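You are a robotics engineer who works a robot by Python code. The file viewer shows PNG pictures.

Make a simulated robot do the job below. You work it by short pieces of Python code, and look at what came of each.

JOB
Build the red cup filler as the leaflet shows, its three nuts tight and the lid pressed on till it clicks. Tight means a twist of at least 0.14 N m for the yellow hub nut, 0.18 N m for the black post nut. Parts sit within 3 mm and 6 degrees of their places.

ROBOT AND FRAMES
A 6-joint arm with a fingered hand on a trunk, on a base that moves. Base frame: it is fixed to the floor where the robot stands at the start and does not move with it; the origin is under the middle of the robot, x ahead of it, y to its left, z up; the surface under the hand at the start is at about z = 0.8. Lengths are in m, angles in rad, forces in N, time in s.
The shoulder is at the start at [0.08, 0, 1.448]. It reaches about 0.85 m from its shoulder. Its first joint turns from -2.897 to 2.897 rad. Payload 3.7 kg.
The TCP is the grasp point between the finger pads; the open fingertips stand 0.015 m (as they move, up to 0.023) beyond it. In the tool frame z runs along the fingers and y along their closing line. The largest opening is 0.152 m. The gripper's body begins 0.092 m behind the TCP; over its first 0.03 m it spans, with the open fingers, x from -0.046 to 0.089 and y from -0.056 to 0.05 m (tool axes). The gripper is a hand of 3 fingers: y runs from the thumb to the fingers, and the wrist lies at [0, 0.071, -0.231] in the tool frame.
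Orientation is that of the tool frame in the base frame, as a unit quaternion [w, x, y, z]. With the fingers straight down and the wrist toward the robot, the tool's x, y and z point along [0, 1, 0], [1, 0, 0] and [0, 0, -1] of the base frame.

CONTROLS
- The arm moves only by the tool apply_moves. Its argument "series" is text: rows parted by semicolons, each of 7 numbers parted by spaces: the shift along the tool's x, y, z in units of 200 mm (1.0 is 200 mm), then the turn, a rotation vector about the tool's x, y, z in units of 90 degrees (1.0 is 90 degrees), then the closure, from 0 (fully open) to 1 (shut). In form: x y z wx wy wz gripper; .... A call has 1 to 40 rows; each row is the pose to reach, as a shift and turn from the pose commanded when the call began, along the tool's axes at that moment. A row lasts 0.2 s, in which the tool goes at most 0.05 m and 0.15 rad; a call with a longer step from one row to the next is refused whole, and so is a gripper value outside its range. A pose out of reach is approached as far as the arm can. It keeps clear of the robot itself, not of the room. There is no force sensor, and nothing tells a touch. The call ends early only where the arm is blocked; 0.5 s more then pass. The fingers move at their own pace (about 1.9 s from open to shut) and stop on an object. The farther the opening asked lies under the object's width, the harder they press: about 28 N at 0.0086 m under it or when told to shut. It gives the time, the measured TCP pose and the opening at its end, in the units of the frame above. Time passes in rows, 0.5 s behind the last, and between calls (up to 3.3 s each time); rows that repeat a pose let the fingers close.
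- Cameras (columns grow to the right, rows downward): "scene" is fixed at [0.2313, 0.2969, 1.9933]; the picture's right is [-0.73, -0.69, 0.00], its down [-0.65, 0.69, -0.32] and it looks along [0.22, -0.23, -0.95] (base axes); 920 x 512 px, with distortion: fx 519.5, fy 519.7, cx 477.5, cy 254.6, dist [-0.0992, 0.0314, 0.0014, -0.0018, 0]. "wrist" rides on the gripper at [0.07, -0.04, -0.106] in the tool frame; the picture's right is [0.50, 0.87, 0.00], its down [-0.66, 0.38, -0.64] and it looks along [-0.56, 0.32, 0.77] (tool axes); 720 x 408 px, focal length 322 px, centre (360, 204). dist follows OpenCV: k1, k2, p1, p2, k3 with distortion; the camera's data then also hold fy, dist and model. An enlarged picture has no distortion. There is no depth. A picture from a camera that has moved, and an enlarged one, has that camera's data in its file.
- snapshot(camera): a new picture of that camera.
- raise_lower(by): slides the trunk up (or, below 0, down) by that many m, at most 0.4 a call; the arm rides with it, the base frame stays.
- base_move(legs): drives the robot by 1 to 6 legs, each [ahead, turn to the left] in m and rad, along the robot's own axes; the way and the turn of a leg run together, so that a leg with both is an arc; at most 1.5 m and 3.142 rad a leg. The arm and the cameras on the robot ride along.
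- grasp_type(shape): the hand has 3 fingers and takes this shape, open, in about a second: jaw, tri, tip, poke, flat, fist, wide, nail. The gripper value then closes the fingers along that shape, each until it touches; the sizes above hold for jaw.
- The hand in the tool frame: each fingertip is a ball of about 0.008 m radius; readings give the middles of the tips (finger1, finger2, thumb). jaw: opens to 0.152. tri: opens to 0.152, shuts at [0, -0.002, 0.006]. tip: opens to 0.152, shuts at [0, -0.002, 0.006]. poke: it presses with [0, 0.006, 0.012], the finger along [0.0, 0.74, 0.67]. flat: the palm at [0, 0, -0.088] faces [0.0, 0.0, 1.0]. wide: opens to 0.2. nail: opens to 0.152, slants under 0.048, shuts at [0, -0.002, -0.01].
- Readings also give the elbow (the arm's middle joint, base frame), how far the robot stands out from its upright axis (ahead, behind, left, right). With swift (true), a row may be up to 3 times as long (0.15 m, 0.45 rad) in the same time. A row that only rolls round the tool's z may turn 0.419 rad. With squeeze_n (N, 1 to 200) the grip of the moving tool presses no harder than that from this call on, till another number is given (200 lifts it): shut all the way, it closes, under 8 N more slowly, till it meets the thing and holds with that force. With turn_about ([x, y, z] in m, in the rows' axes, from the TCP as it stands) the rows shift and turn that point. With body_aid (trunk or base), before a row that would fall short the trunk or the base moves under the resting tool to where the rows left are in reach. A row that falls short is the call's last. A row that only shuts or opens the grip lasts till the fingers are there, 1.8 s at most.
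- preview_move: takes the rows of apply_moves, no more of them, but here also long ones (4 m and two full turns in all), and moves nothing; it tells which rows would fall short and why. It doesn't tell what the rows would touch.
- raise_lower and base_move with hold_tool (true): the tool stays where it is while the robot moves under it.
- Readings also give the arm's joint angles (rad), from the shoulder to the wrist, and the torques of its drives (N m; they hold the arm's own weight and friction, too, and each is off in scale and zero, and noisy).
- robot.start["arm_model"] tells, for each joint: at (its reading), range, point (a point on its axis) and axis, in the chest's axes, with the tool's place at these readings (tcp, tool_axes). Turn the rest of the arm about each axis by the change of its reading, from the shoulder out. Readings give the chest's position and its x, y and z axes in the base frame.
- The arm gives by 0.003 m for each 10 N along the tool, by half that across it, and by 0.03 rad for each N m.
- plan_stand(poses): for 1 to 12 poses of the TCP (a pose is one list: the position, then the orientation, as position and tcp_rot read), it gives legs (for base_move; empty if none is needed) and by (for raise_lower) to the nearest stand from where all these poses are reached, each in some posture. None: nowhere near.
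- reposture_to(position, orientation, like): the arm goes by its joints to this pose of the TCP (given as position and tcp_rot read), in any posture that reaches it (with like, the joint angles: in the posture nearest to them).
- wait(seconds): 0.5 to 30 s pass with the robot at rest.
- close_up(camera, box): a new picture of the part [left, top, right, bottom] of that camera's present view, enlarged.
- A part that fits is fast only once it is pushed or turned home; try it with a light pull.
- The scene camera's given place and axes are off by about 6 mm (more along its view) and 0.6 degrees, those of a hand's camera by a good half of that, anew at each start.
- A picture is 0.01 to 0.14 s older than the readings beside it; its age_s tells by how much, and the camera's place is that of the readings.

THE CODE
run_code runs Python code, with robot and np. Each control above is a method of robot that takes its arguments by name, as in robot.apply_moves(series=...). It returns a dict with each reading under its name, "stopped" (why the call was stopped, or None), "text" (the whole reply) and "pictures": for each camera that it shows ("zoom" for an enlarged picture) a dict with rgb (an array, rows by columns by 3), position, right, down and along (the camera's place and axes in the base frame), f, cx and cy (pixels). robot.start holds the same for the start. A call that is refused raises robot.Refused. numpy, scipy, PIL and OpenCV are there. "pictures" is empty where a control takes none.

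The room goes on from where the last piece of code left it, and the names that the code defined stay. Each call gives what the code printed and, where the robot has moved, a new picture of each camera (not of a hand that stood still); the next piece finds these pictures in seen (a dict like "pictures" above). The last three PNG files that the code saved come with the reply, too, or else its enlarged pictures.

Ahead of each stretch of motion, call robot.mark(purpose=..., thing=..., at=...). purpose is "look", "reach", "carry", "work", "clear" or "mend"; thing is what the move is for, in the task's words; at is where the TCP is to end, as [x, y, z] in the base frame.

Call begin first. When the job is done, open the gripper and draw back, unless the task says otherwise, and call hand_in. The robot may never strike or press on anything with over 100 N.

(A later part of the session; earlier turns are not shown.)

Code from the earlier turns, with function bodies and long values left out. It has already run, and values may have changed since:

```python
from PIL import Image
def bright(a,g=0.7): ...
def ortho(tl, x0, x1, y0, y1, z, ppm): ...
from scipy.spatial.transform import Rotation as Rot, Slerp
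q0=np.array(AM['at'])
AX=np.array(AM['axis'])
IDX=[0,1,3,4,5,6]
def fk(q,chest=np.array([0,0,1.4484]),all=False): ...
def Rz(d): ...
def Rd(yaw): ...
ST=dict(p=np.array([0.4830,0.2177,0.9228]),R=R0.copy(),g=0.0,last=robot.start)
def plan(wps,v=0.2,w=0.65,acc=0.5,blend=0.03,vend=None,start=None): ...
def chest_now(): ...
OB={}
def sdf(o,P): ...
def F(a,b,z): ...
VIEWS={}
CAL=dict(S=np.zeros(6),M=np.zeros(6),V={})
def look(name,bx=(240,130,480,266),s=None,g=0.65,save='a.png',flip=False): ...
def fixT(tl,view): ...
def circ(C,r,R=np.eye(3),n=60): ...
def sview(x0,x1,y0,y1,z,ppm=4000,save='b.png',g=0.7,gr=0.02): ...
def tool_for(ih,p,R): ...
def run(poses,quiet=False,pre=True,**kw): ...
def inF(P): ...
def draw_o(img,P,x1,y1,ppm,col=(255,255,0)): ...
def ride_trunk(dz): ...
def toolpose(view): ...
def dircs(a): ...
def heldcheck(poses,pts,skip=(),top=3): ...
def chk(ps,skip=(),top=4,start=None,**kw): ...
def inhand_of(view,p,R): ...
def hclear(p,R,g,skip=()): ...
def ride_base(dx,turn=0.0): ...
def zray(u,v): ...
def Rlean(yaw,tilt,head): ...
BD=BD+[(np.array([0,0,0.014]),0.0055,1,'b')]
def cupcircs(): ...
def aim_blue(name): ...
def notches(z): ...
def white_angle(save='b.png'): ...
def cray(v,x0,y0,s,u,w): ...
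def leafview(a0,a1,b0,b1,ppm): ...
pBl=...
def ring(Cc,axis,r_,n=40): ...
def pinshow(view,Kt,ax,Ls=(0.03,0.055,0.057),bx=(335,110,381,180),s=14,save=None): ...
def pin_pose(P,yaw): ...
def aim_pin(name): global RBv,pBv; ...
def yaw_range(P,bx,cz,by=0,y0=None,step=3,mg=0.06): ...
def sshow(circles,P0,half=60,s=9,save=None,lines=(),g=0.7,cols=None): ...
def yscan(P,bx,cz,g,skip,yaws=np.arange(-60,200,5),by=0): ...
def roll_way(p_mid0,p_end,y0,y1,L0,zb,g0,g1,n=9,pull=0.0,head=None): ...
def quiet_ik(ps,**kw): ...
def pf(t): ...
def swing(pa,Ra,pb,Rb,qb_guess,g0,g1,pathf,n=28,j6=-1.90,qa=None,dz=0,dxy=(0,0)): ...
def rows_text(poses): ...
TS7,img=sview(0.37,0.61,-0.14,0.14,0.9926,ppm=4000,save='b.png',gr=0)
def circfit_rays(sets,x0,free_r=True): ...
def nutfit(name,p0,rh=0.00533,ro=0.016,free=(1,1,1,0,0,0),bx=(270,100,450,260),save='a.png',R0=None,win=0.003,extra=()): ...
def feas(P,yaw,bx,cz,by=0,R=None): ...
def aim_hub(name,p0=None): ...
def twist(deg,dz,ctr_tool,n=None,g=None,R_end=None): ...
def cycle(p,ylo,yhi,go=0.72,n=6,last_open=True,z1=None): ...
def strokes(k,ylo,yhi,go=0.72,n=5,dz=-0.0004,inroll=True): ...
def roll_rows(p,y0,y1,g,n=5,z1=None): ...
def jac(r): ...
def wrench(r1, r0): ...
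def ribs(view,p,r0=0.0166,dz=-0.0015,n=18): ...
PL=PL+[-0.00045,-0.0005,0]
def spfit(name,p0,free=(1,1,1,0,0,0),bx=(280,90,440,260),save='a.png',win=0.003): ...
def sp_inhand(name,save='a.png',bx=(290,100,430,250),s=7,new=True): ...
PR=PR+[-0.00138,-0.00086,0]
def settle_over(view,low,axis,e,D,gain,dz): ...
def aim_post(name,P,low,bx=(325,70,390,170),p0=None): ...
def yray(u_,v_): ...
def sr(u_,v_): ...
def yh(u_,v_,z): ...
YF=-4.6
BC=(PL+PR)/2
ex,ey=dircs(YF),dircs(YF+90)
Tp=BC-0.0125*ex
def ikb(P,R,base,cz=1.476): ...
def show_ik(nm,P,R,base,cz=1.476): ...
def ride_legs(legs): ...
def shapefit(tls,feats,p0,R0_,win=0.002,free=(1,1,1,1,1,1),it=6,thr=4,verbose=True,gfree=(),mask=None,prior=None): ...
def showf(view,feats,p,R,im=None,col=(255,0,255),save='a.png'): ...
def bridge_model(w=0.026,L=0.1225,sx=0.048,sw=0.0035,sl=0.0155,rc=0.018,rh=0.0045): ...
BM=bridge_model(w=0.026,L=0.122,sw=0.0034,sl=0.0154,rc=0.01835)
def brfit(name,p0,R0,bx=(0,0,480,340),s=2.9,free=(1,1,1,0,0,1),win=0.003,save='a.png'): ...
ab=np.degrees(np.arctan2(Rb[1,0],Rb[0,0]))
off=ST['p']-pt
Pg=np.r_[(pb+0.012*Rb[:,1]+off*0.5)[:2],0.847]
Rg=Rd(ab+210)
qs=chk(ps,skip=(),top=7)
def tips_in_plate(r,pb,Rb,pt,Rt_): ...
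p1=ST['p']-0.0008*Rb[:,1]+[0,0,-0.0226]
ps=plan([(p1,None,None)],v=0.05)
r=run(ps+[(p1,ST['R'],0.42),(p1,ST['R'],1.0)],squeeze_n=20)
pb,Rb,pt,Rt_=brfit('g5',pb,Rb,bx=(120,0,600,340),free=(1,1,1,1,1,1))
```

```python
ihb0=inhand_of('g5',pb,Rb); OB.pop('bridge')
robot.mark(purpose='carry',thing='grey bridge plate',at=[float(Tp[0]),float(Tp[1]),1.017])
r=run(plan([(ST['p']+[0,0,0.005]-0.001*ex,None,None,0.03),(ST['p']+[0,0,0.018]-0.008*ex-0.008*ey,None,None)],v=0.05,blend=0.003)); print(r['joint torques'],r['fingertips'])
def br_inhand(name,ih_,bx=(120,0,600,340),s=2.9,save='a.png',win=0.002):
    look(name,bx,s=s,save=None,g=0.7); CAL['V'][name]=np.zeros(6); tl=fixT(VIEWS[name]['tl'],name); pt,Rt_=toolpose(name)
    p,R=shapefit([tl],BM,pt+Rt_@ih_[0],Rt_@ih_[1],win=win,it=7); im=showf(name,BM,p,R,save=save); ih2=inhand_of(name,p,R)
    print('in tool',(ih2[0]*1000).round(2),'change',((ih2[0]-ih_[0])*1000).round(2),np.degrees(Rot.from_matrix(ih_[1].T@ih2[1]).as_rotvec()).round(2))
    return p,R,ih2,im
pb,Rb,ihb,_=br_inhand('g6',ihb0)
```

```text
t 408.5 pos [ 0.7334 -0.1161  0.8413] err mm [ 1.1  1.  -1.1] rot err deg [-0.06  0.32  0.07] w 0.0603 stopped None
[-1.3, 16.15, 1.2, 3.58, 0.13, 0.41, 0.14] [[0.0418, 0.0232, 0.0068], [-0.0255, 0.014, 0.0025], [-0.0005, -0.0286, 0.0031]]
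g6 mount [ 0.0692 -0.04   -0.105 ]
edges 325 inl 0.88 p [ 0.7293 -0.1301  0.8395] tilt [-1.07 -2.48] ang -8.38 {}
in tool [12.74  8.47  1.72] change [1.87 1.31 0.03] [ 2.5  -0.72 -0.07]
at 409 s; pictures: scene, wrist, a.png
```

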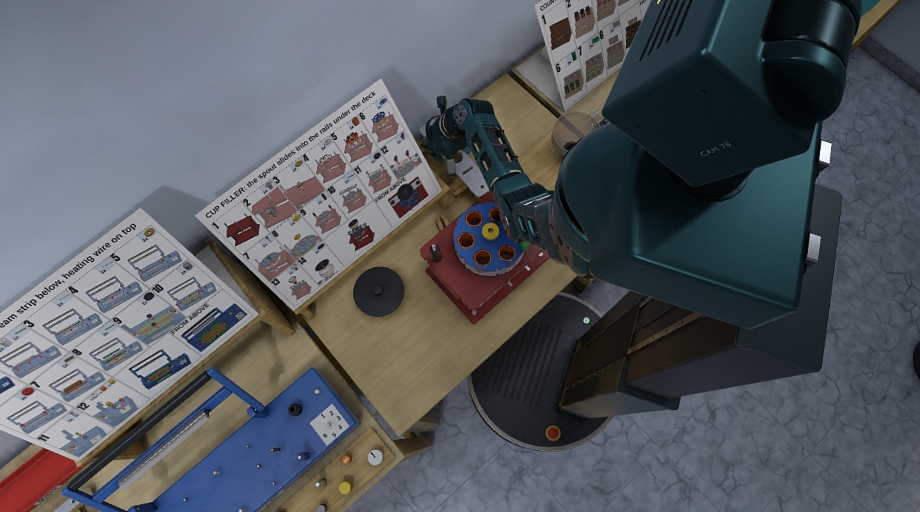

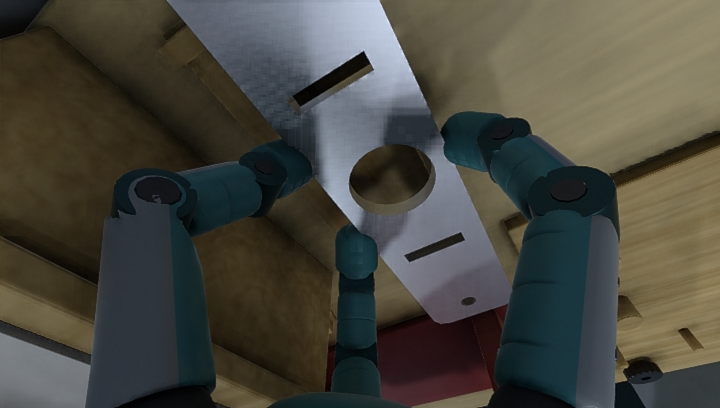

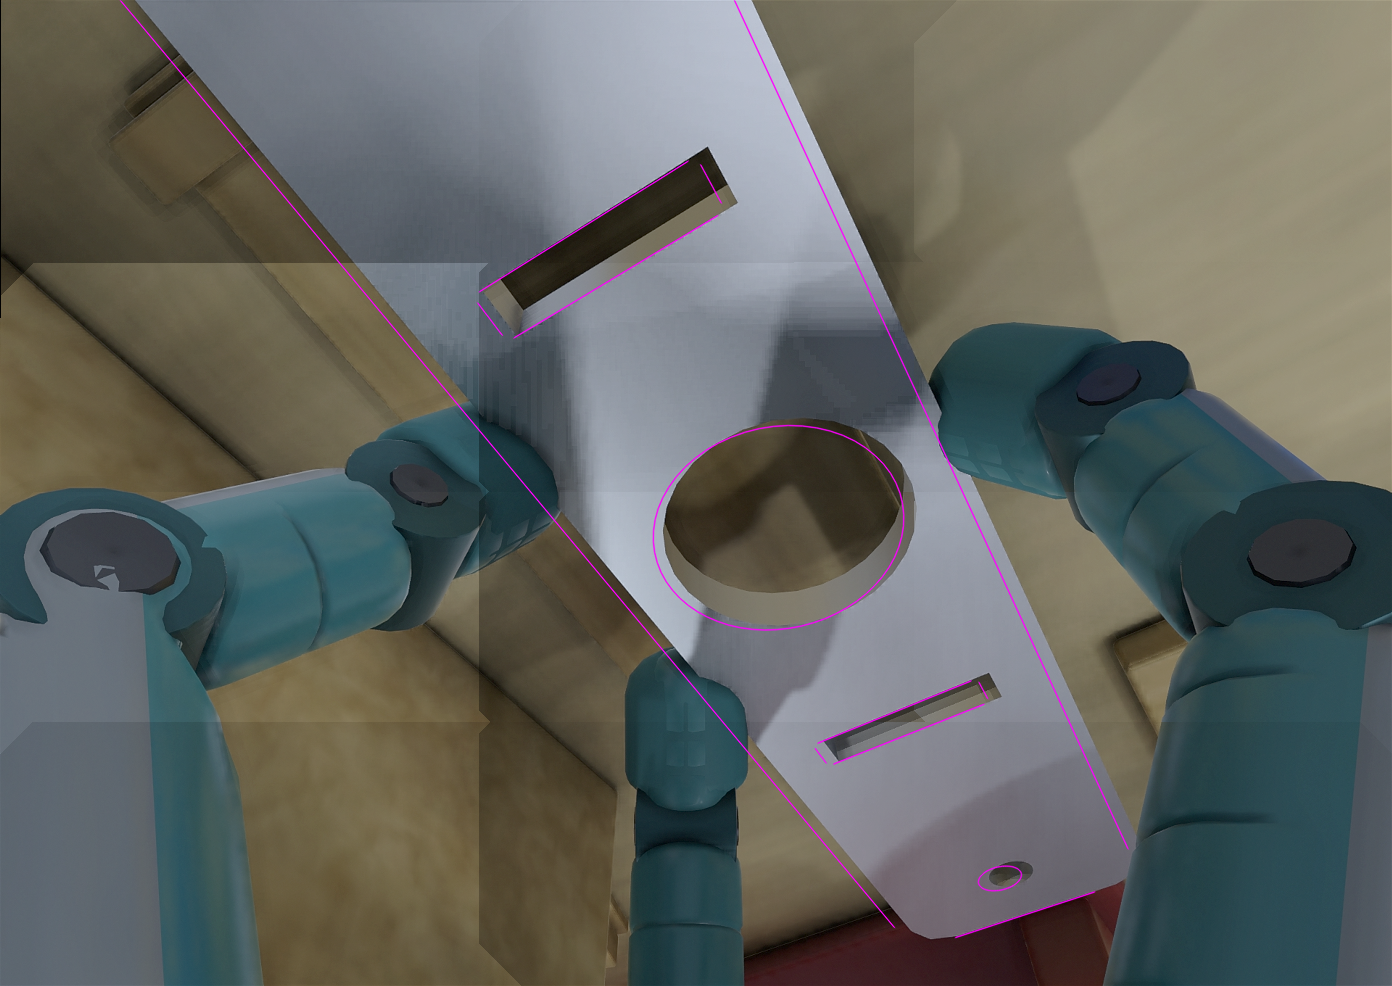

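```python
def multi_fit(name,feats,p0,R0,offs,win=0.002,free=(1,1,1,1,1,1)):
    tl=fixT(VIEWS[name]['tl'],name); p,R=p0,R0
    for w in offs: p,R=shapefit([tl],feats,p,R,win=w,free=free,it=4,verbose=False)
    return shapefit([tl],feats,p,R,win=0.001,free=free,it=5)
pb,Rb=multi_fit('g6',BM,pb-0.002*Rb[:,1],Rb,(0.002,)); ihb=inhand_of('g6',pb,Rb); print(ihb[0]*1000,np.degrees(Rot.from_matrix(ihb0[1].T@ihb[1]).as_rotvec()))
pb,Rb,ihb2,_=br_inhand('g7',ihb)
print(robot.snapshot(camera='wrist')['text'])
```

```text
edges 718 inl 0.99 p [ 0.7291 -0.132   0.8396] tilt [-1.13 -2.28] ang -8.02 {}
[14.4499  9.3259  1.5915] [ 2.3029 -0.8186  0.2817]
g7 mount [ 0.0692 -0.04   -0.105 ]
edges 720 inl 0.99 p [ 0.7291 -0.132   0.8396] tilt [-1.13 -2.28] ang -8.02 {}
in tool [14.45  9.32  1.59] change [ 0.   -0.   -0.01] [ 0. -0.  0.]
taken
at 409 s; pictures: a.png
```

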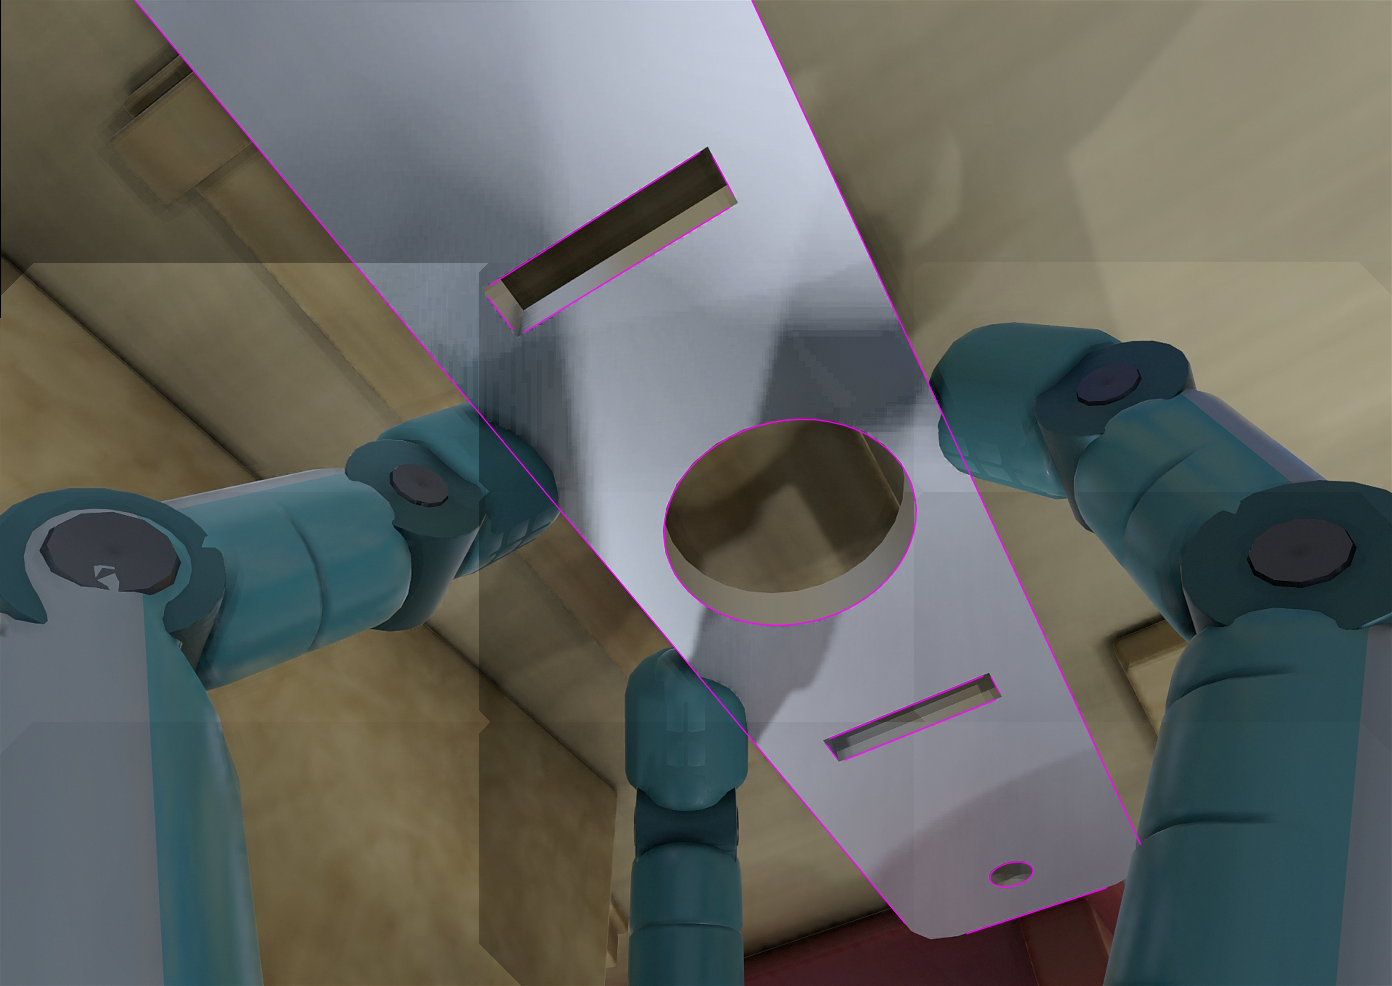

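```python
r=robot.wait(seconds=1.0); ST['last']=r; print(r['fingertips'],r['width'])
pb,Rb,ihb2,_=br_inhand('g8',ihb)
```

```text
[[0.0418, 0.0232, 0.0068], [-0.0255, 0.014, 0.0025], [-0.0005, -0.0286, 0.0031]] 0.0603
g8 mount [ 0.0693 -0.0398 -0.1049]
edges 718 inl 0.99 p [ 0.7292 -0.1319  0.8394] tilt [-1.06 -2.33] ang -7.99 {}
in tool [14.45  9.34  1.6 ] change [0.   0.01 0.  ] [0.03 0.02 0.01]
at 410 s; pictures: scene, wrist, a.png
```

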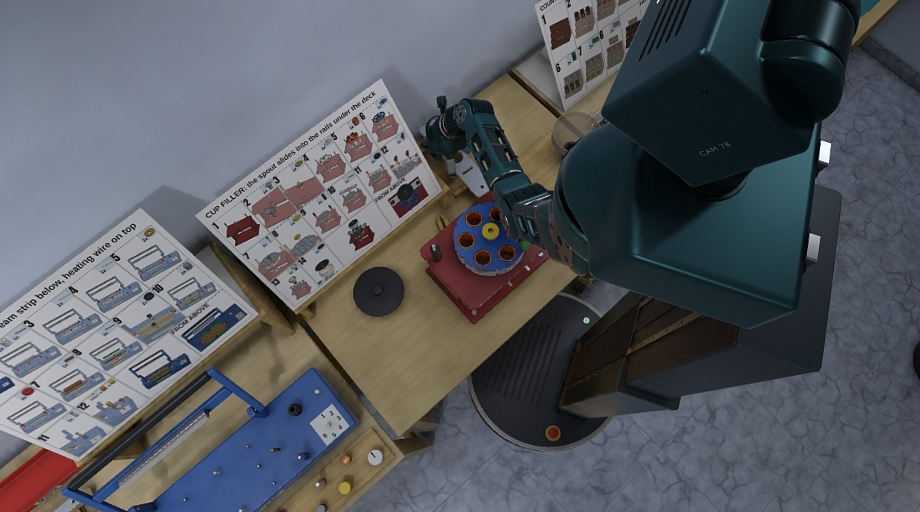

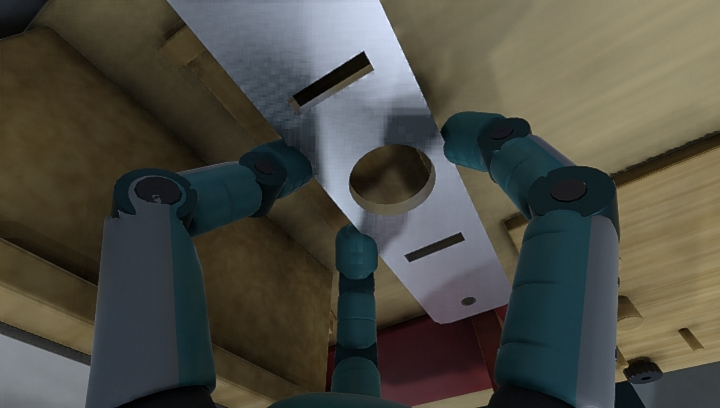

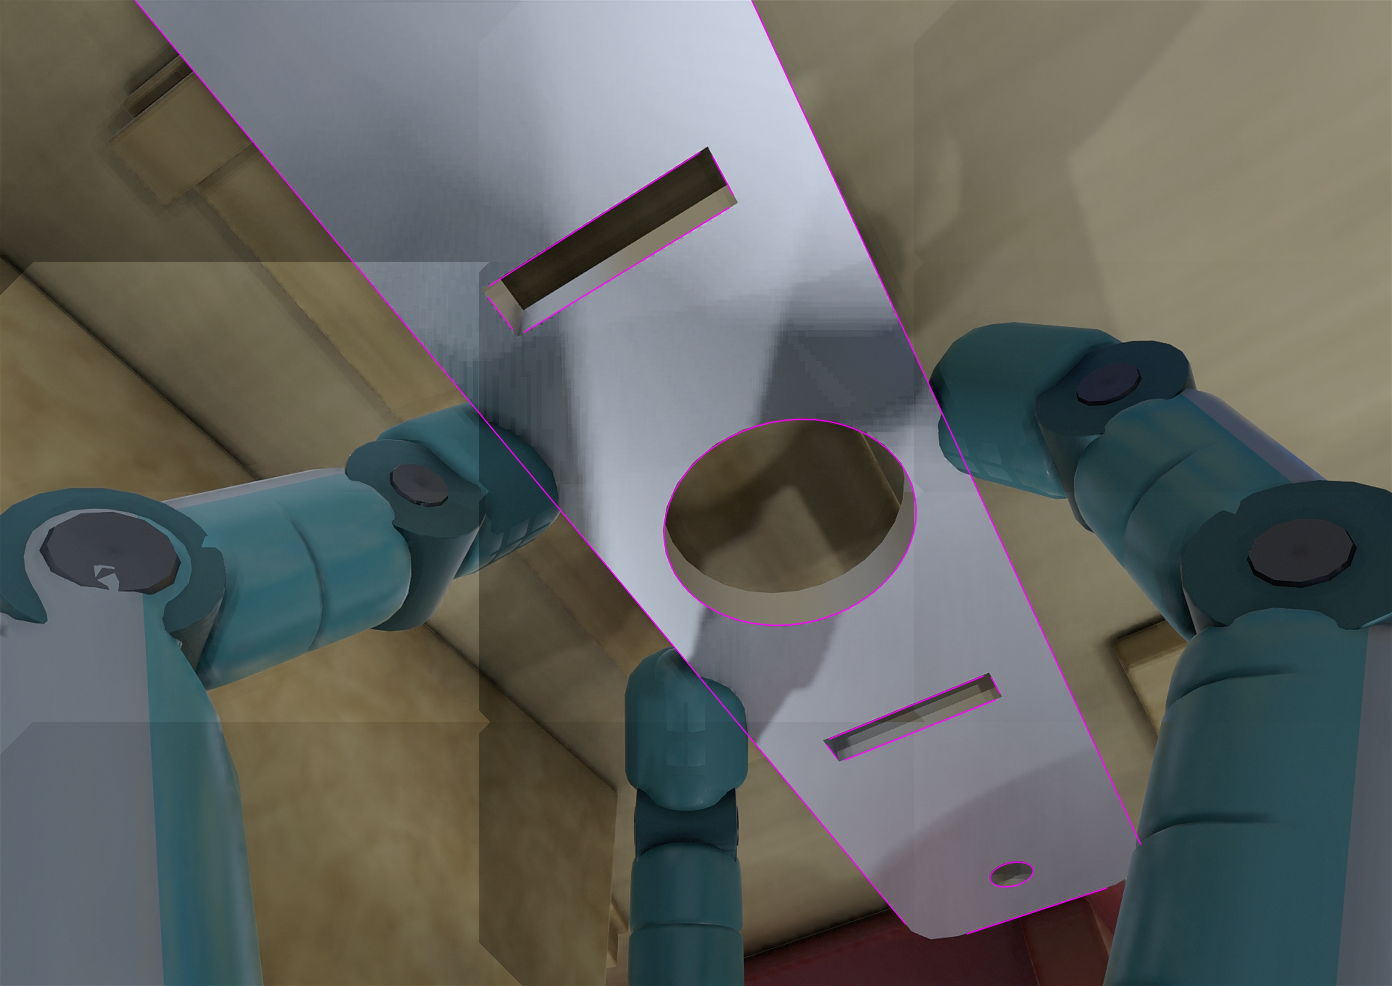

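```python
ihb=ihb2
plate_pts=np.array([[x,y,z] for x in np.linspace(-0.122,0.122,17) for y in (-0.026,0,0.026) for z in (0,-0.008)])
PT=ihb[0]+plate_pts@ihb[1].T
p1=F(0.243,-0.125,0.91); p2=F(0.24,-0.135,1.02)
ps=plan([(p1,None,None,0.09),(p2,None,None)],v=0.13,acc=0.35,blend=0.03)
qs=chk([(p,R,0.55) for p,R,g in ps],top=5,start=(ST['p'],ST['R'],0.55),skip=('table',)); heldcheck(ps,PT,top=5)
c0,Rc0=chest_now(); hd=np.degrees(np.arctan2(Rc0[1,0],Rc0[0,0])); print(c0,hd)
def br_pose(ih_,z,ang=None):
    return tool_for(ih_,np.r_[BC[:2],z],Rz(YF+90 if ang is None else ang))
for L in (0.30,0.31,0.315,0.32,0.325,0.33):
    b=(c0[0]-L*np.cos(np.radians(hd)),c0[1]-L*np.sin(np.radians(hd)),hd); print(L,np.round(b,3))
    for z in (1.0146,1.05): show_ik('  ',*br_pose(ihb,z),b,1.477)
for t in np.linspace(0,1,7):
    P=p2+[0,0,0.045]-t*0.315*dircs(hd); print(hclear(P,ST['R'],0.55),'| held %.0f'%(min(sdf(o_,PT@ST['R'].T+P).min() for o_ in OB.values())*1000))
```

```text
rows 30 ik err 0.5365 margin -4.37 end q [-0.14 -1.88  6.84 -0.48 -3.57  1.97] max dq 2.20
clear: shelf 21mm(f1.2,row 0), bstick 29mm(f1.0,row 0), legR 29mm(f1.2,row 0), bstick2 37mm(f2.0,row 0), wall 40mm(cam,row 0)
held: wall 12mm(row 0), bstick 22mm(row 0), bstick2 25mm(row 0), tray 28mm(row 0), deck 29mm(row 6)
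[0.2218 0.001  1.4327] 24.166093718296793
0.3 [-0.052 -0.122 24.166]
   [-0.76 -2.21  6.73 -0.62 -4.03  1.6 ] e 192.6 margin -4.17 forearm 658 pin
   [-0.85 -2.09  6.72 -0.53 -4.07  1.76] e 181.6 margin -4.16 forearm 662 pin
0.31 [-0.061 -0.126 24.166]
   [-0.75 -2.18  6.67 -0.63 -4.01  1.58] e 209.9 margin -4.11 forearm 664 pin
   [-0.83 -2.08  6.69 -0.54 -4.05  1.74] e 195.3 margin -4.12 forearm 669 pin
0.315 [-0.066 -0.128 24.166]
   [-0.73 -2.18  6.66 -0.64 -4.01  1.55] e 212.7 margin -4.10 forearm 667 pin
   [-0.82 -2.08  6.67 -0.55 -4.05  1.71] e 200.0 margin -4.10 forearm 672 pin
0.32 [-0.07  -0.13  24.166]
   [-0.71 -2.19  6.65 -0.66 -4.01  1.52] e 214.8 margin -4.09 forearm 669 pin
   [-0.79 -2.08  6.65 -0.57 -4.04  1.67] e 201.9 margin -4.08 forearm 675 pin
0.325 [-0.075 -0.132 24.166]
   [-0.69 -2.19  6.65 -0.67 -4.02  1.48] e 216.5 margin -4.08 forearm 671 pin
   [-0.76 -2.08  6.63 -0.6  -4.04  1.6 ] e 200.6 margin -4.06 forearm 677 pin
0.33 [-0.079 -0.134 24.166]
   [-0.67 -2.2   6.64 -0.68 -4.02  1.45] e 218.3 margin -4.08 forearm 674 pin
   [-0.74 -2.09  6.63 -0.61 -4.05  1.58] e 203.1 margin -4.06 forearm 679 pin
wall/cam 54.4 leaflet/f2.2 78.6 postR/f1.1 140.2 | held 27
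wall/cam 100.5 postR/f1.1 101.1 spR/f1.1 106.4 | held 50
postR/f1.1 76.6 spR/f1.0 82.4 deck/f1.0 108.7 | held 68
postR/f1.0 77.1 spR/f1.0 82.0 deck/f1.0 117.1 | held 94
postR/f1.0 103.2 spR/f1.0 105.5 hopper/f0.0 115.7 | held 119
hopper/f0.0 116.4 postR/f2.0 128.3 spR/f2.0 129.1 | held 120
hopper/f2.0 122.3 spR/f2.0 158.5 postR/f2.0 158.9 | held 120
at 410 s; pictures: none, as the robot has not moved
```

```python
PLT=PT.copy()
PT=np.array(robot.start['arm_model']['point'])
r=ST['last']; c,Rc=chest_now(); print(Rc@fk(np.array(r['joint angles']),np.zeros(3))[0]+c,r['position'])
```

```text
[ 0.7342 -0.115   0.8413] [0.7336, -0.116, 0.8411]
at 410 s; pictures: none, as the robot has not moved
```

```python
print(q0, AX[:2], np.array(robot.start['arm_model']['at']))
qs=chk([(p,R,0.55) for p,R,g in ps],top=5,start=(ST['p'],ST['R'],0.55),skip=('table',)); heldcheck(ps,PLT,top=5)
for L_ in (0.30,0.31,0.315,0.32,0.325,0.33,0.34):
    b_=(c0[0]-L_*np.cos(np.radians(hd)),c0[1]-L_*np.sin(np.radians(hd)),hd); print(L_,np.round(b_,3))
    for z in (1.0146,1.05): show_ik('  ',*br_pose(ihb,z),b_,1.477)
print(br_pose(ihb,1.0146)[0],inF(br_pose(ihb,1.0146)[0]))
```

```text
[-0.4302  0.8104  0.      0.566   0.3007 -2.0101  0.4691] [[ 0.      0.0001 -1.    ]
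 [ 0.417  -0.9089 -0.0001]] [-0.4302  0.8104  0.      0.566   0.3007 -2.0101  0.4691]
rows 30 ik err 0.0000 margin 0.34 end q [ 0.95  0.43  1.73  0.54 -1.66  2.41] max dq 0.03
clear: shelf 21mm(f1.2,row 0), postR 28mm(forearm,row 0), bstick 29mm(f1.0,row 0), legR 29mm(f1.2,row 0), bstick2 37mm(f2.0,row 0)
held: wall 12mm(row 0), bstick 22mm(row 0), bstick2 25mm(row 0), tray 28mm(row 0), deck 29mm(row 6)
0.3 [-0.052 -0.122 24.166]
   [ 0.36  0.73  0.98  0.65 -1.89  1.34] e 0.0 margin 0.12 forearm 173 postR
   [ 0.36  0.74  1.09  0.68 -1.99  1.42] e 0.0 margin 0.02 forearm 200 pin
0.31 [-0.061 -0.126 24.166]
   [ 0.35  0.77  0.9   0.65 -1.85  1.32] e 0.0 margin 0.16 forearm 173 postR
   [ 0.35  0.78  1.02  0.67 -1.95  1.4 ] e 0.0 margin 0.05 forearm 205 postR
0.315 [-0.066 -0.128 24.166]
   [ 0.35  0.8   0.85  0.64 -1.83  1.31] e 0.0 margin 0.18 forearm 173 postR
   [ 0.35  0.8   0.98  0.67 -1.94  1.39] e 0.0 margin 0.07 forearm 206 postR
0.32 [-0.07  -0.13  24.166]
   [ 0.34  0.82  0.8   0.64 -1.81  1.29] e 0.0 margin 0.20 forearm 173 postR
   [ 0.34  0.82  0.94  0.66 -1.92  1.38] e 0.0 margin 0.09 forearm 206 postR
0.325 [-0.075 -0.132 24.166]
   [ 0.34  0.85  0.75  0.64 -1.78  1.28] e 0.0 margin 0.22 forearm 173 postR
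   [ 0.34  0.84  0.9   0.66 -1.9   1.37] e 0.0 margin 0.11 forearm 207 postR
0.33 [-0.079 -0.134 24.166]
   [ 0.34  0.88  0.68  0.63 -1.76  1.26] e 0.0 margin 0.25 forearm 173 postR
   [ 0.34  0.86  0.85  0.65 -1.88  1.35] e 0.0 margin 0.13 forearm 208 postR
0.34 [-0.088 -0.138 24.166]
   [ 0.33  0.95  0.53  0.63 -1.69  1.22] e 0.0 margin 0.32 forearm 173 postR
   [ 0.33  0.92  0.74  0.65 -1.83  1.32] e 0.0 margin 0.18 forearm 208 postR
[0.518  0.0031 1.0154] [32.03  0.19 65.78]
at 410 s; pictures: none, as the robot has not moved
```

```python
r=run(ps); print(r['fingertips'])
r=ride_trunk(0.044)
pb,Rb,ihb2,_=br_inhand('g9',ihb)
if np.linalg.norm(ihb2[0]-ihb[0])<0.001 and Rot.from_matrix(ihb[1].T@ihb2[1]).magnitude()<0.02:
    r=ride_legs([(-0.328,0)]); print(r['fingertips'])
    pb,Rb,ihb,_=br_inhand('g10',ihb2)
```

```text
t 412.0 pos [ 0.7156 -0.1474  1.0199] err mm [ 1.1  1.  -0.1] rot err deg [-0.16  0.38  0.07] w 0.0603 stopped None
[[0.0418, 0.0232, 0.0068], [-0.0255, 0.014, 0.0025], [-0.0005, -0.0286, 0.0031]]
t 413.1 pos [ 0.7164 -0.1478  1.064 ] err mm [ 1.9  0.6 -0.2] rot err deg [-0.16  0.38  0.07] w 0.0603 stopped None
chest [0.2213 0.0012 1.4769]
g9 mount [ 0.069  -0.0392 -0.1041]
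edges 714 inl 0.99 p [ 0.7115 -0.1636  1.0615] tilt [-1.09 -2.57] ang -7.96 {}
in tool [14.57  9.26  1.55] change [ 0.11 -0.07 -0.04] [0.15 0.02 0.  ]
t 415.8 pos [ 0.4188 -0.2792  1.0643] err mm [ 1.2  0.5 -0.5] rot err deg [-0.13  0.56  0.11] w 0.0603 stopped None
chest [-0.0765 -0.1335  1.4772] [-0.0758, -0.1305, 0.426]
[[0.0418, 0.0232, 0.0068], [-0.0255, 0.014, 0.0025], [-0.0005, -0.0286, 0.0031]]
g10 mount [ 0.0692 -0.0414 -0.1062]
edges 714 inl 0.98 p [ 0.4166 -0.2944  1.0635] tilt [-1.18 -2.49] ang -7.70 {}
in tool [14.57  9.28  1.56] change [0.   0.02 0.01] [-0.05 -0.    0.  ]
at 416 s; pictures: scene, wrist, a.png
```

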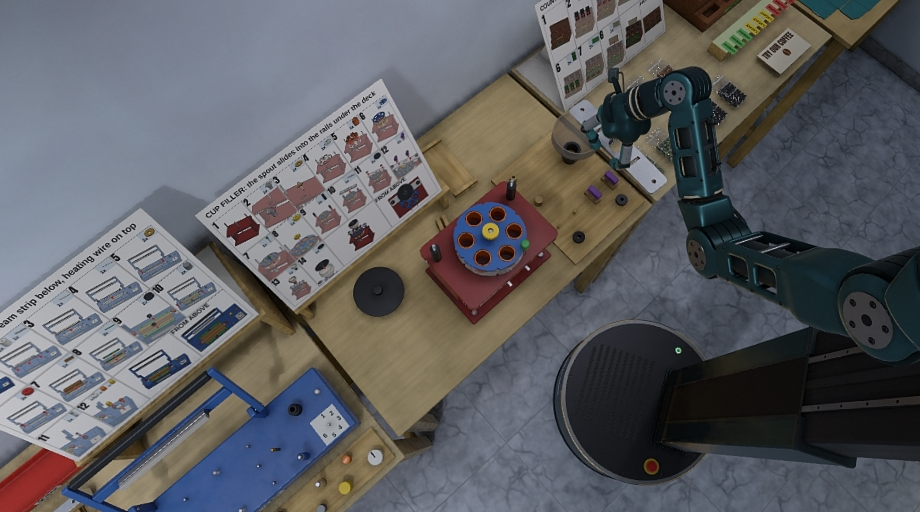

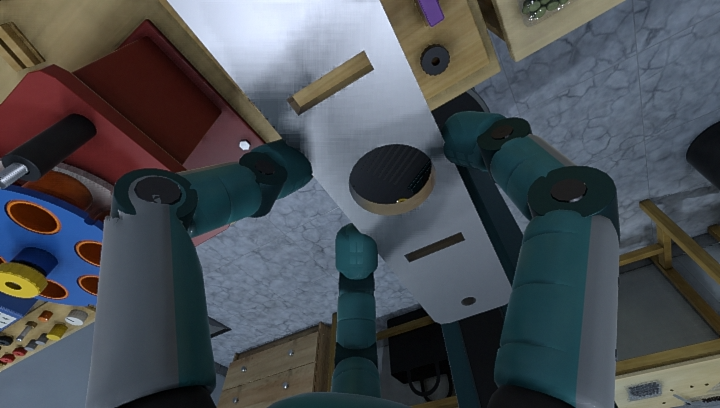

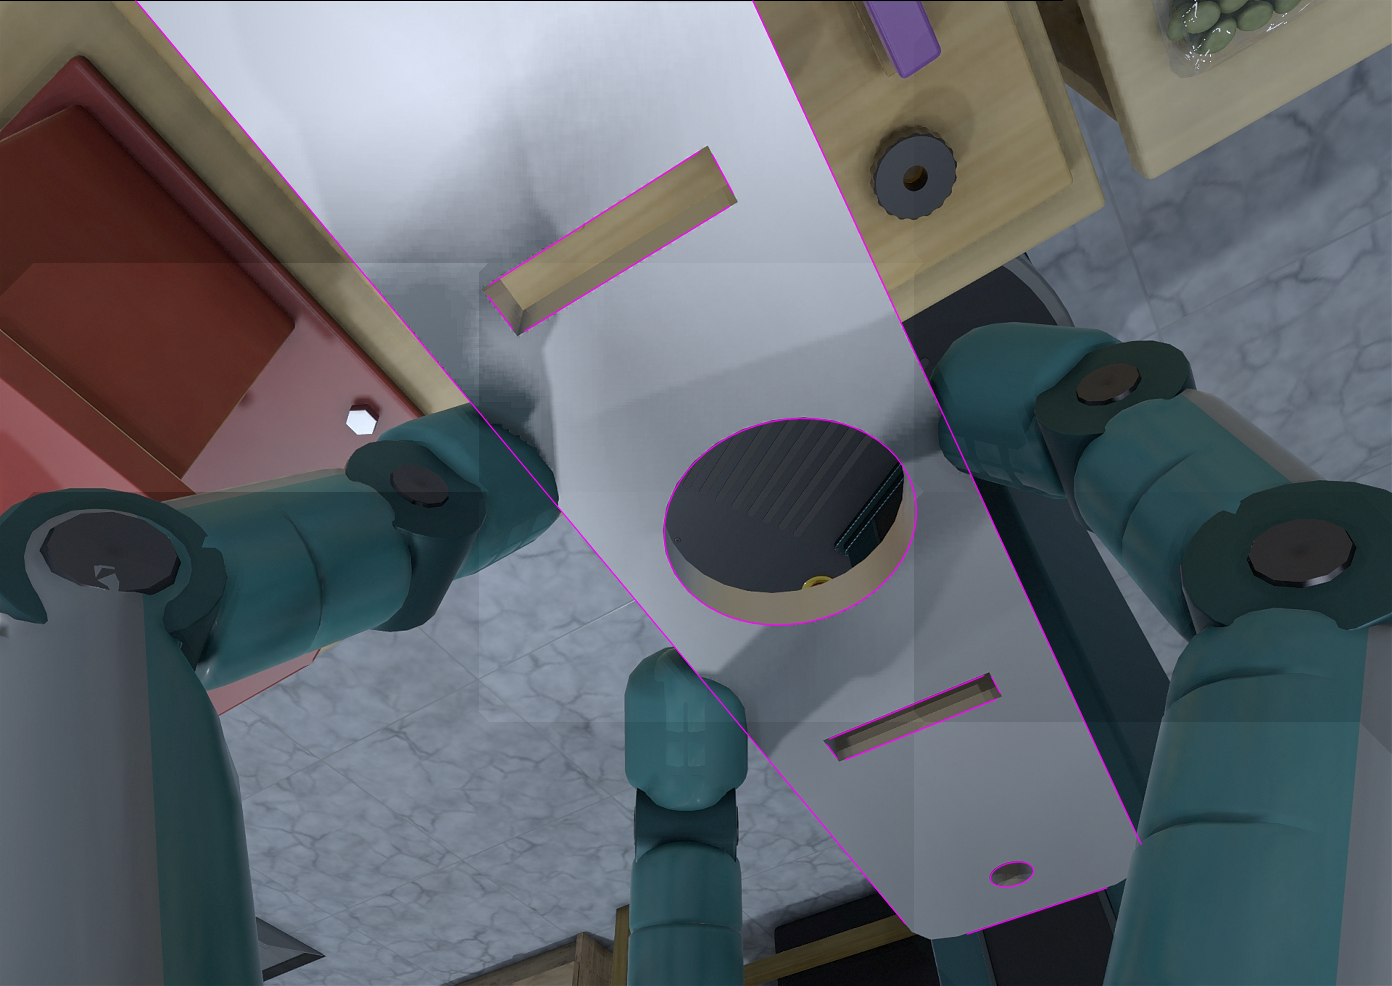

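```python
p1,R1=br_pose(ihb,1.0435)
pm,Rm=tool_for(ihb,np.array([0.505,-0.13,1.06]),Rz(33))
pn_,Rn_=tool_for(ihb,np.r_[BC[:2]+[-0.001,-0.012],1.056],Rz(YF+90-6))
ps=plan([(pm,Rm,None),(pn_,Rn_,None,0.12),(p1,R1,None,0.04)],v=0.15,w=0.55,acc=0.3,blend=0.04)
qs=chk([(p,R,0.65) for p,R,g in ps],top=5,start=(ST['p'],ST['R'],0.65)); heldcheck(ps,PLT,top=5)
print(qs[::4,IDX].round(2)); print(robot.preview_move(series=rows_text(ps))['text'])
```

```text
rows 66 ik err 0.0000 margin 0.13 end q [ 0.35  0.85  0.85  0.65 -1.87  1.34] max dq 0.02
clear: ynut 14mm(f2.0,row 65), postR 22mm(f0.0,row 32), postC 26mm(f2.0,row 65), bhub 28mm(f2.0,row 65), wdisc 36mm(f2.0,row 65)
held: postR 10mm(row 21), postL 10mm(row 21), ynut 15mm(row 21), postC 25mm(row 21), spR 29mm(row 21)
[[ 0.95  0.43  1.72  0.54 -1.66  2.41]
 [ 0.91  0.43  1.71  0.55 -1.67  2.38]
 [ 0.83  0.45  1.68  0.57 -1.69  2.32]
 [ 0.76  0.48  1.63  0.58 -1.7   2.26]
 [ 0.68  0.52  1.56  0.6  -1.71  2.19]
 [ 0.61  0.56  1.48  0.61 -1.71  2.12]
 [ 0.56  0.59  1.42  0.62 -1.73  2.04]
 [ 0.53  0.62  1.36  0.65 -1.75  1.97]
 [ 0.5   0.65  1.31  0.66 -1.78  1.89]
 [ 0.48  0.67  1.26  0.68 -1.81  1.8 ]
 [ 0.45  0.71  1.19  0.68 -1.83  1.72]
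 [ 0.42  0.74  1.12  0.69 -1.85  1.63]
 [ 0.39  0.78  1.04  0.68 -1.87  1.54]
 [ 0.37  0.81  0.98  0.68 -1.88  1.48]
 [ 0.36  0.82  0.94  0.67 -1.88  1.44]
 [ 0.35  0.83  0.9   0.66 -1.88  1.39]
 [ 0.35  0.84  0.86  0.65 -1.87  1.35]]
every row is in reach
fingertips at the last pose, as now bent (base frame): [[0.569, 0.001, 1.036], [0.504, -0.019, 1.039], [0.508, 0.031, 1.037]]
at 416 s; pictures: scene, wrist
```

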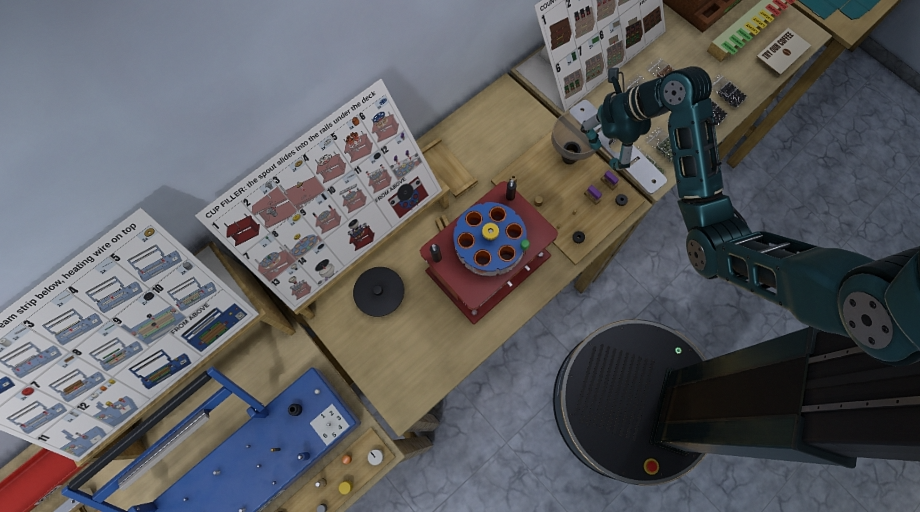

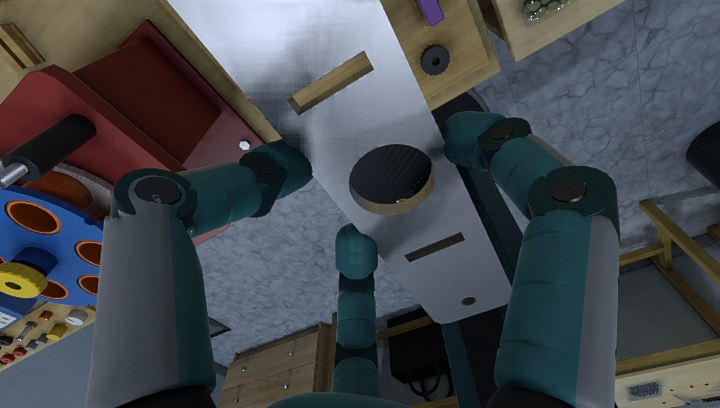

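```python
r=run(ps); print(r['fingertips'],r['joint torques']); r_free=r
pb,Rb,ihb,im=br_inhand('g11',ihb,bx=(0,0,720,408),s=2)
```

```text
t 420.6 pos [0.5193 0.0057 1.0406] err mm [ 1.4  2.7 -3.6] rot err deg [-0.54  0.57 -0.02] w 0.0603 stopped None
[[0.0418, 0.0232, 0.0068], [-0.0238, 0.0133, 0.0029], [-0.0005, -0.0286, 0.0031]] [-1.01, 23.56, 1.08, 2.75, 0.23, 0.03, 0.01]
g11 mount [ 0.0706 -0.0412 -0.1058]
edges 720 inl 0.99 p [0.5363 0.0045 1.0402] tilt [0.84 0.45] ang 85.34 {}
in tool [14.74  9.27  1.54] change [ 0.17 -0.01 -0.02] [ 0.25  0.04 -0.03]
at 421 s; pictures: scene, wrist, a.png
```

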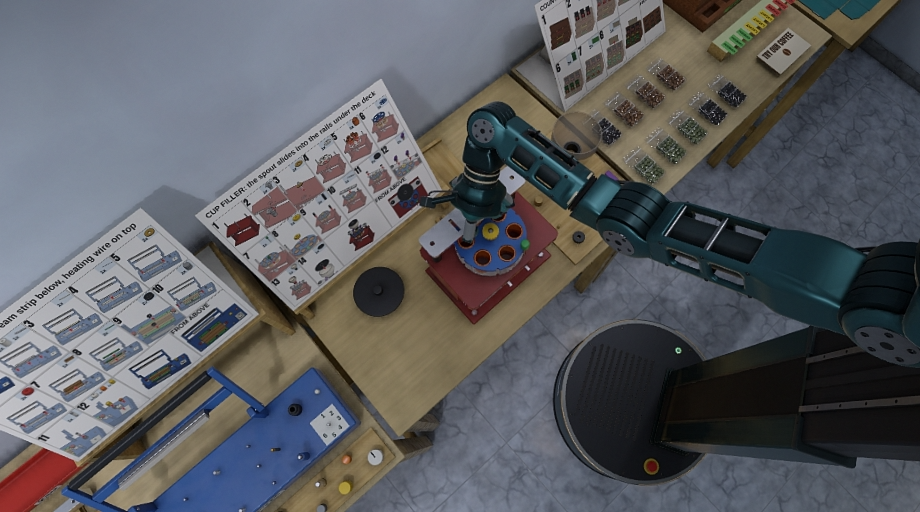

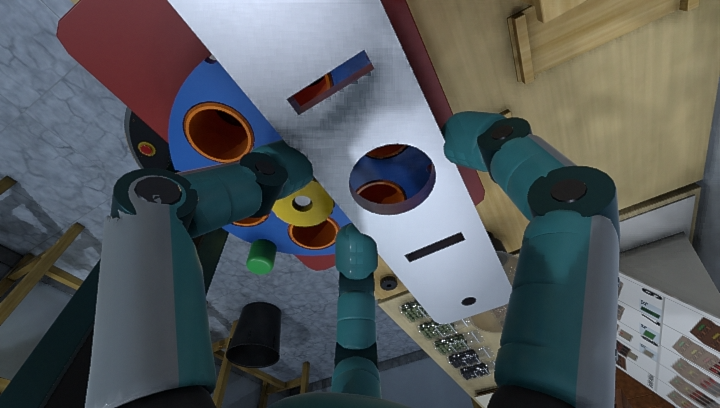

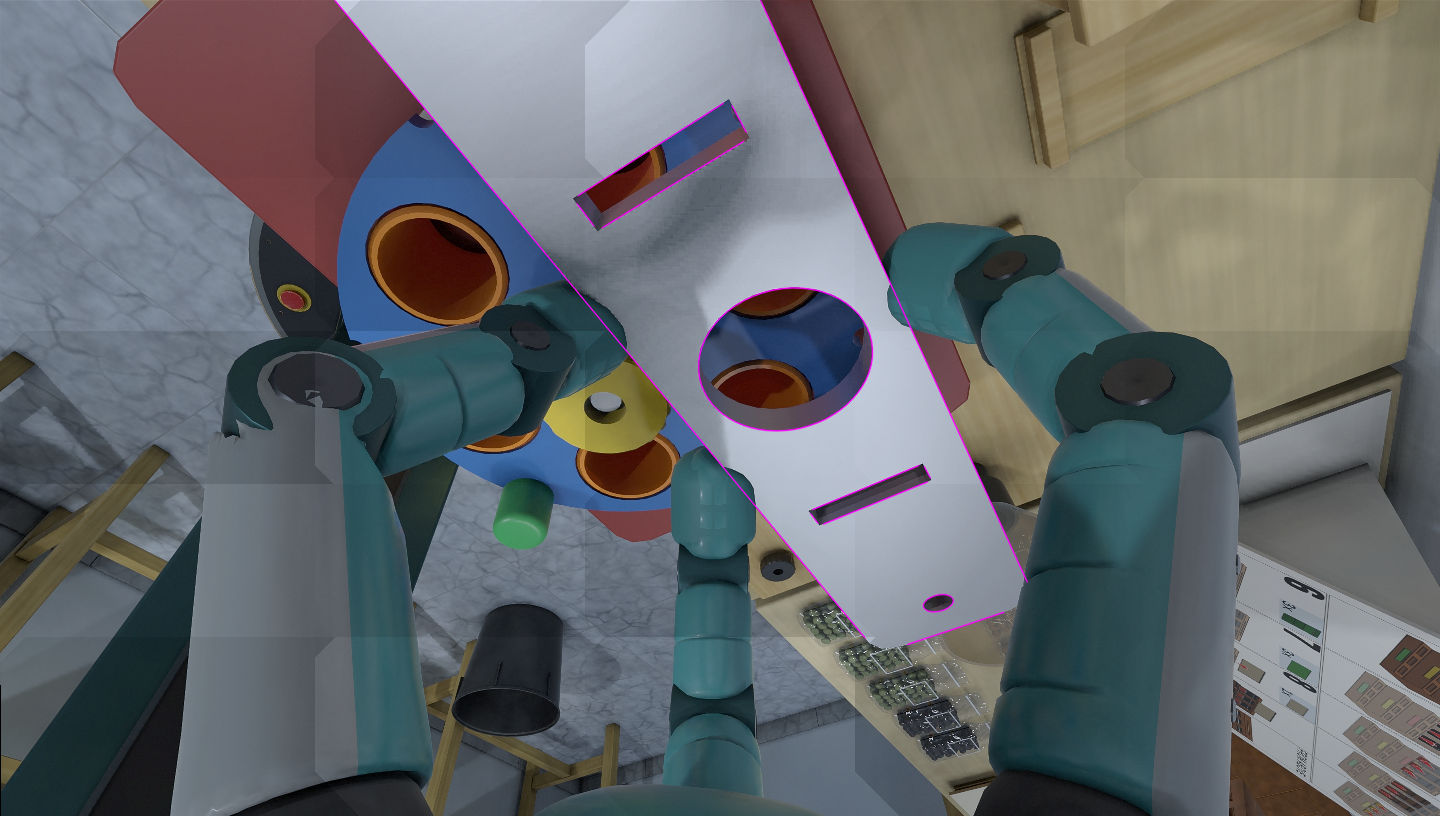

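```python
FM=[('c',c_,r_,g_) for c_,r_,_,g_ in BD[:7]]+[('c',(0.00025,-0.0003,0.029),0.00533,'yh'),('c',(0.00025,-0.0003,0.029),0.016,'yo')]
Rd5=Rz(-5.0)
def to_disc(P): return Rd5.T@(np.array(P)-pBl)
DECK=[('l',to_disc(F(0.09,0.0,0.9496)),to_disc(F(0.09,0.115,0.9496)),'d1'),('l',to_disc(F(0.08,0.125,0.9496)),to_disc(F(-0.075,0.125,0.9496)),'d2'),('l',to_disc(F(-0.085,0.115,0.9496)),to_disc(F(-0.085,0.0,0.9496)),'d3')]
# post tips in the earlier scene view
t7=fixT(TS7,'S'); PLs,_=shapefit([t7],[('c',(0,0,0),0.003,'t')],PL,np.eye(3),win=0.001,free=(1,1,0,0,0,0),gfree=('t',)); PRs,_=shapefit([t7],[('c',(0,0,0),0.003,'t')],PR,np.eye(3),win=0.001,free=(1,1,0,0,0,0),gfree=('t',))
print('scene - model',(PLs-PL)*1000,(PRs-PR)*1000)
def aim_bridge(name,pb,Rb,im=None,scene=True):
    tl=fixT(VIEWS[name]['tl'],name)
    pB,RB=shapefit([tl],FM,pBl+VOFF,Rd5,win=0.003,free=(1,1,1,0,0,0),it=5,verbose=False)
    pB,RB=shapefit([tl],FM+DECK,pB,RB,win=0.001,free=(1,1,1,1,1,1),gfree=('d1','d2','d3'),it=5); showf(name,FM+DECK,pB,RB,im=im,col=(0,255,255))
    D=Rd5@RB.T; p=pBl+D@(pb-pB); R=D@Rb; out=[]
    for s_,P in ((1,PL),(-1,PR)):
        h=p+R@np.array([0.105*s_,0,-0.008]); out.append(h-P); print('hole - post tip mm',((h-P)*1000).round(2))
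    print('plate in frame',p.round(5),'tilt',np.degrees(R[:2,2]).round(2),'ang %.2f'%np.degrees(np.arctan2(R[1,0],R[0,0])),'view off',((pB-pBl)*1000).round(1))
    if scene:
        ims=[]
        for s_,P in ((1,PLs),(-1,PRs)):
            h=p+R@np.array([0.105*s_,0,0]); TSx,_=sview(h[0]-0.02,h[0]+0.02,h[1]-0.02,h[1]+0.02,h[2],save=None,gr=0); tx=fixT(TSx,'S')
            h2,_=shapefit([tx],[('c',(0,0,0),0.0045,'h')],h,np.eye(3),win=0.002,free=(1,1,0,0,0,0),verbose=False); print('scene: hole - post',((h2-0.008*R[:,2]-P)*1000).round(2))
            i_=bright(ortho(tx,h[0]-0.02,h[0]+0.02,h[1]-0.02,h[1]+0.02,h[2],15000),0.7); draw_o(i_,circ(h2,0.0045),h[0]+0.02,h[1]+0.02,15000); ims.append(i_[:595,:595])
        Image.fromarray(np.hstack(ims)).save('b.png')
    return p,R,out,pB-pBl
VOFF=np.array([0,0.002,-0.0005])
pf_,Rf_,es,VOFF=aim_bridge('g11',pb,Rb,im=im)
```

```text
edges 27 inl 1.00 p [0.5443 0.1059 1.0248] tilt [0. 0.] ang 0.00 {'t': 0.03}
edges 27 inl 1.00 p [ 0.5275 -0.1033  1.0248] tilt [0. 0.] ang 0.00 {'t': -0.01}
scene - model [0.6279 0.3631 0.    ] [0.9331 0.5805 0.    ]
edges 875 inl 0.90 p [0.4865 0.0072 0.992 ] tilt [-0.14  0.12] ang -4.84 {'d1': -0.77, 'd2': -0.43, 'd3': 0.83}
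hole - post tip mm [0.71 1.32 7.1 ]
hole - post tip mm [0.07 1.43 8.59]
plate in frame [0.5357 0.0022 1.0406] tilt [0.98 0.33] ang 85.17 view off [ 0.8  2.  -0.6]
scene: hole - post [0.13 1.51 7.1 ]
scene: hole - post [-0.1   1.56  8.59]
at 421 s; pictures: a.png, b.png
```

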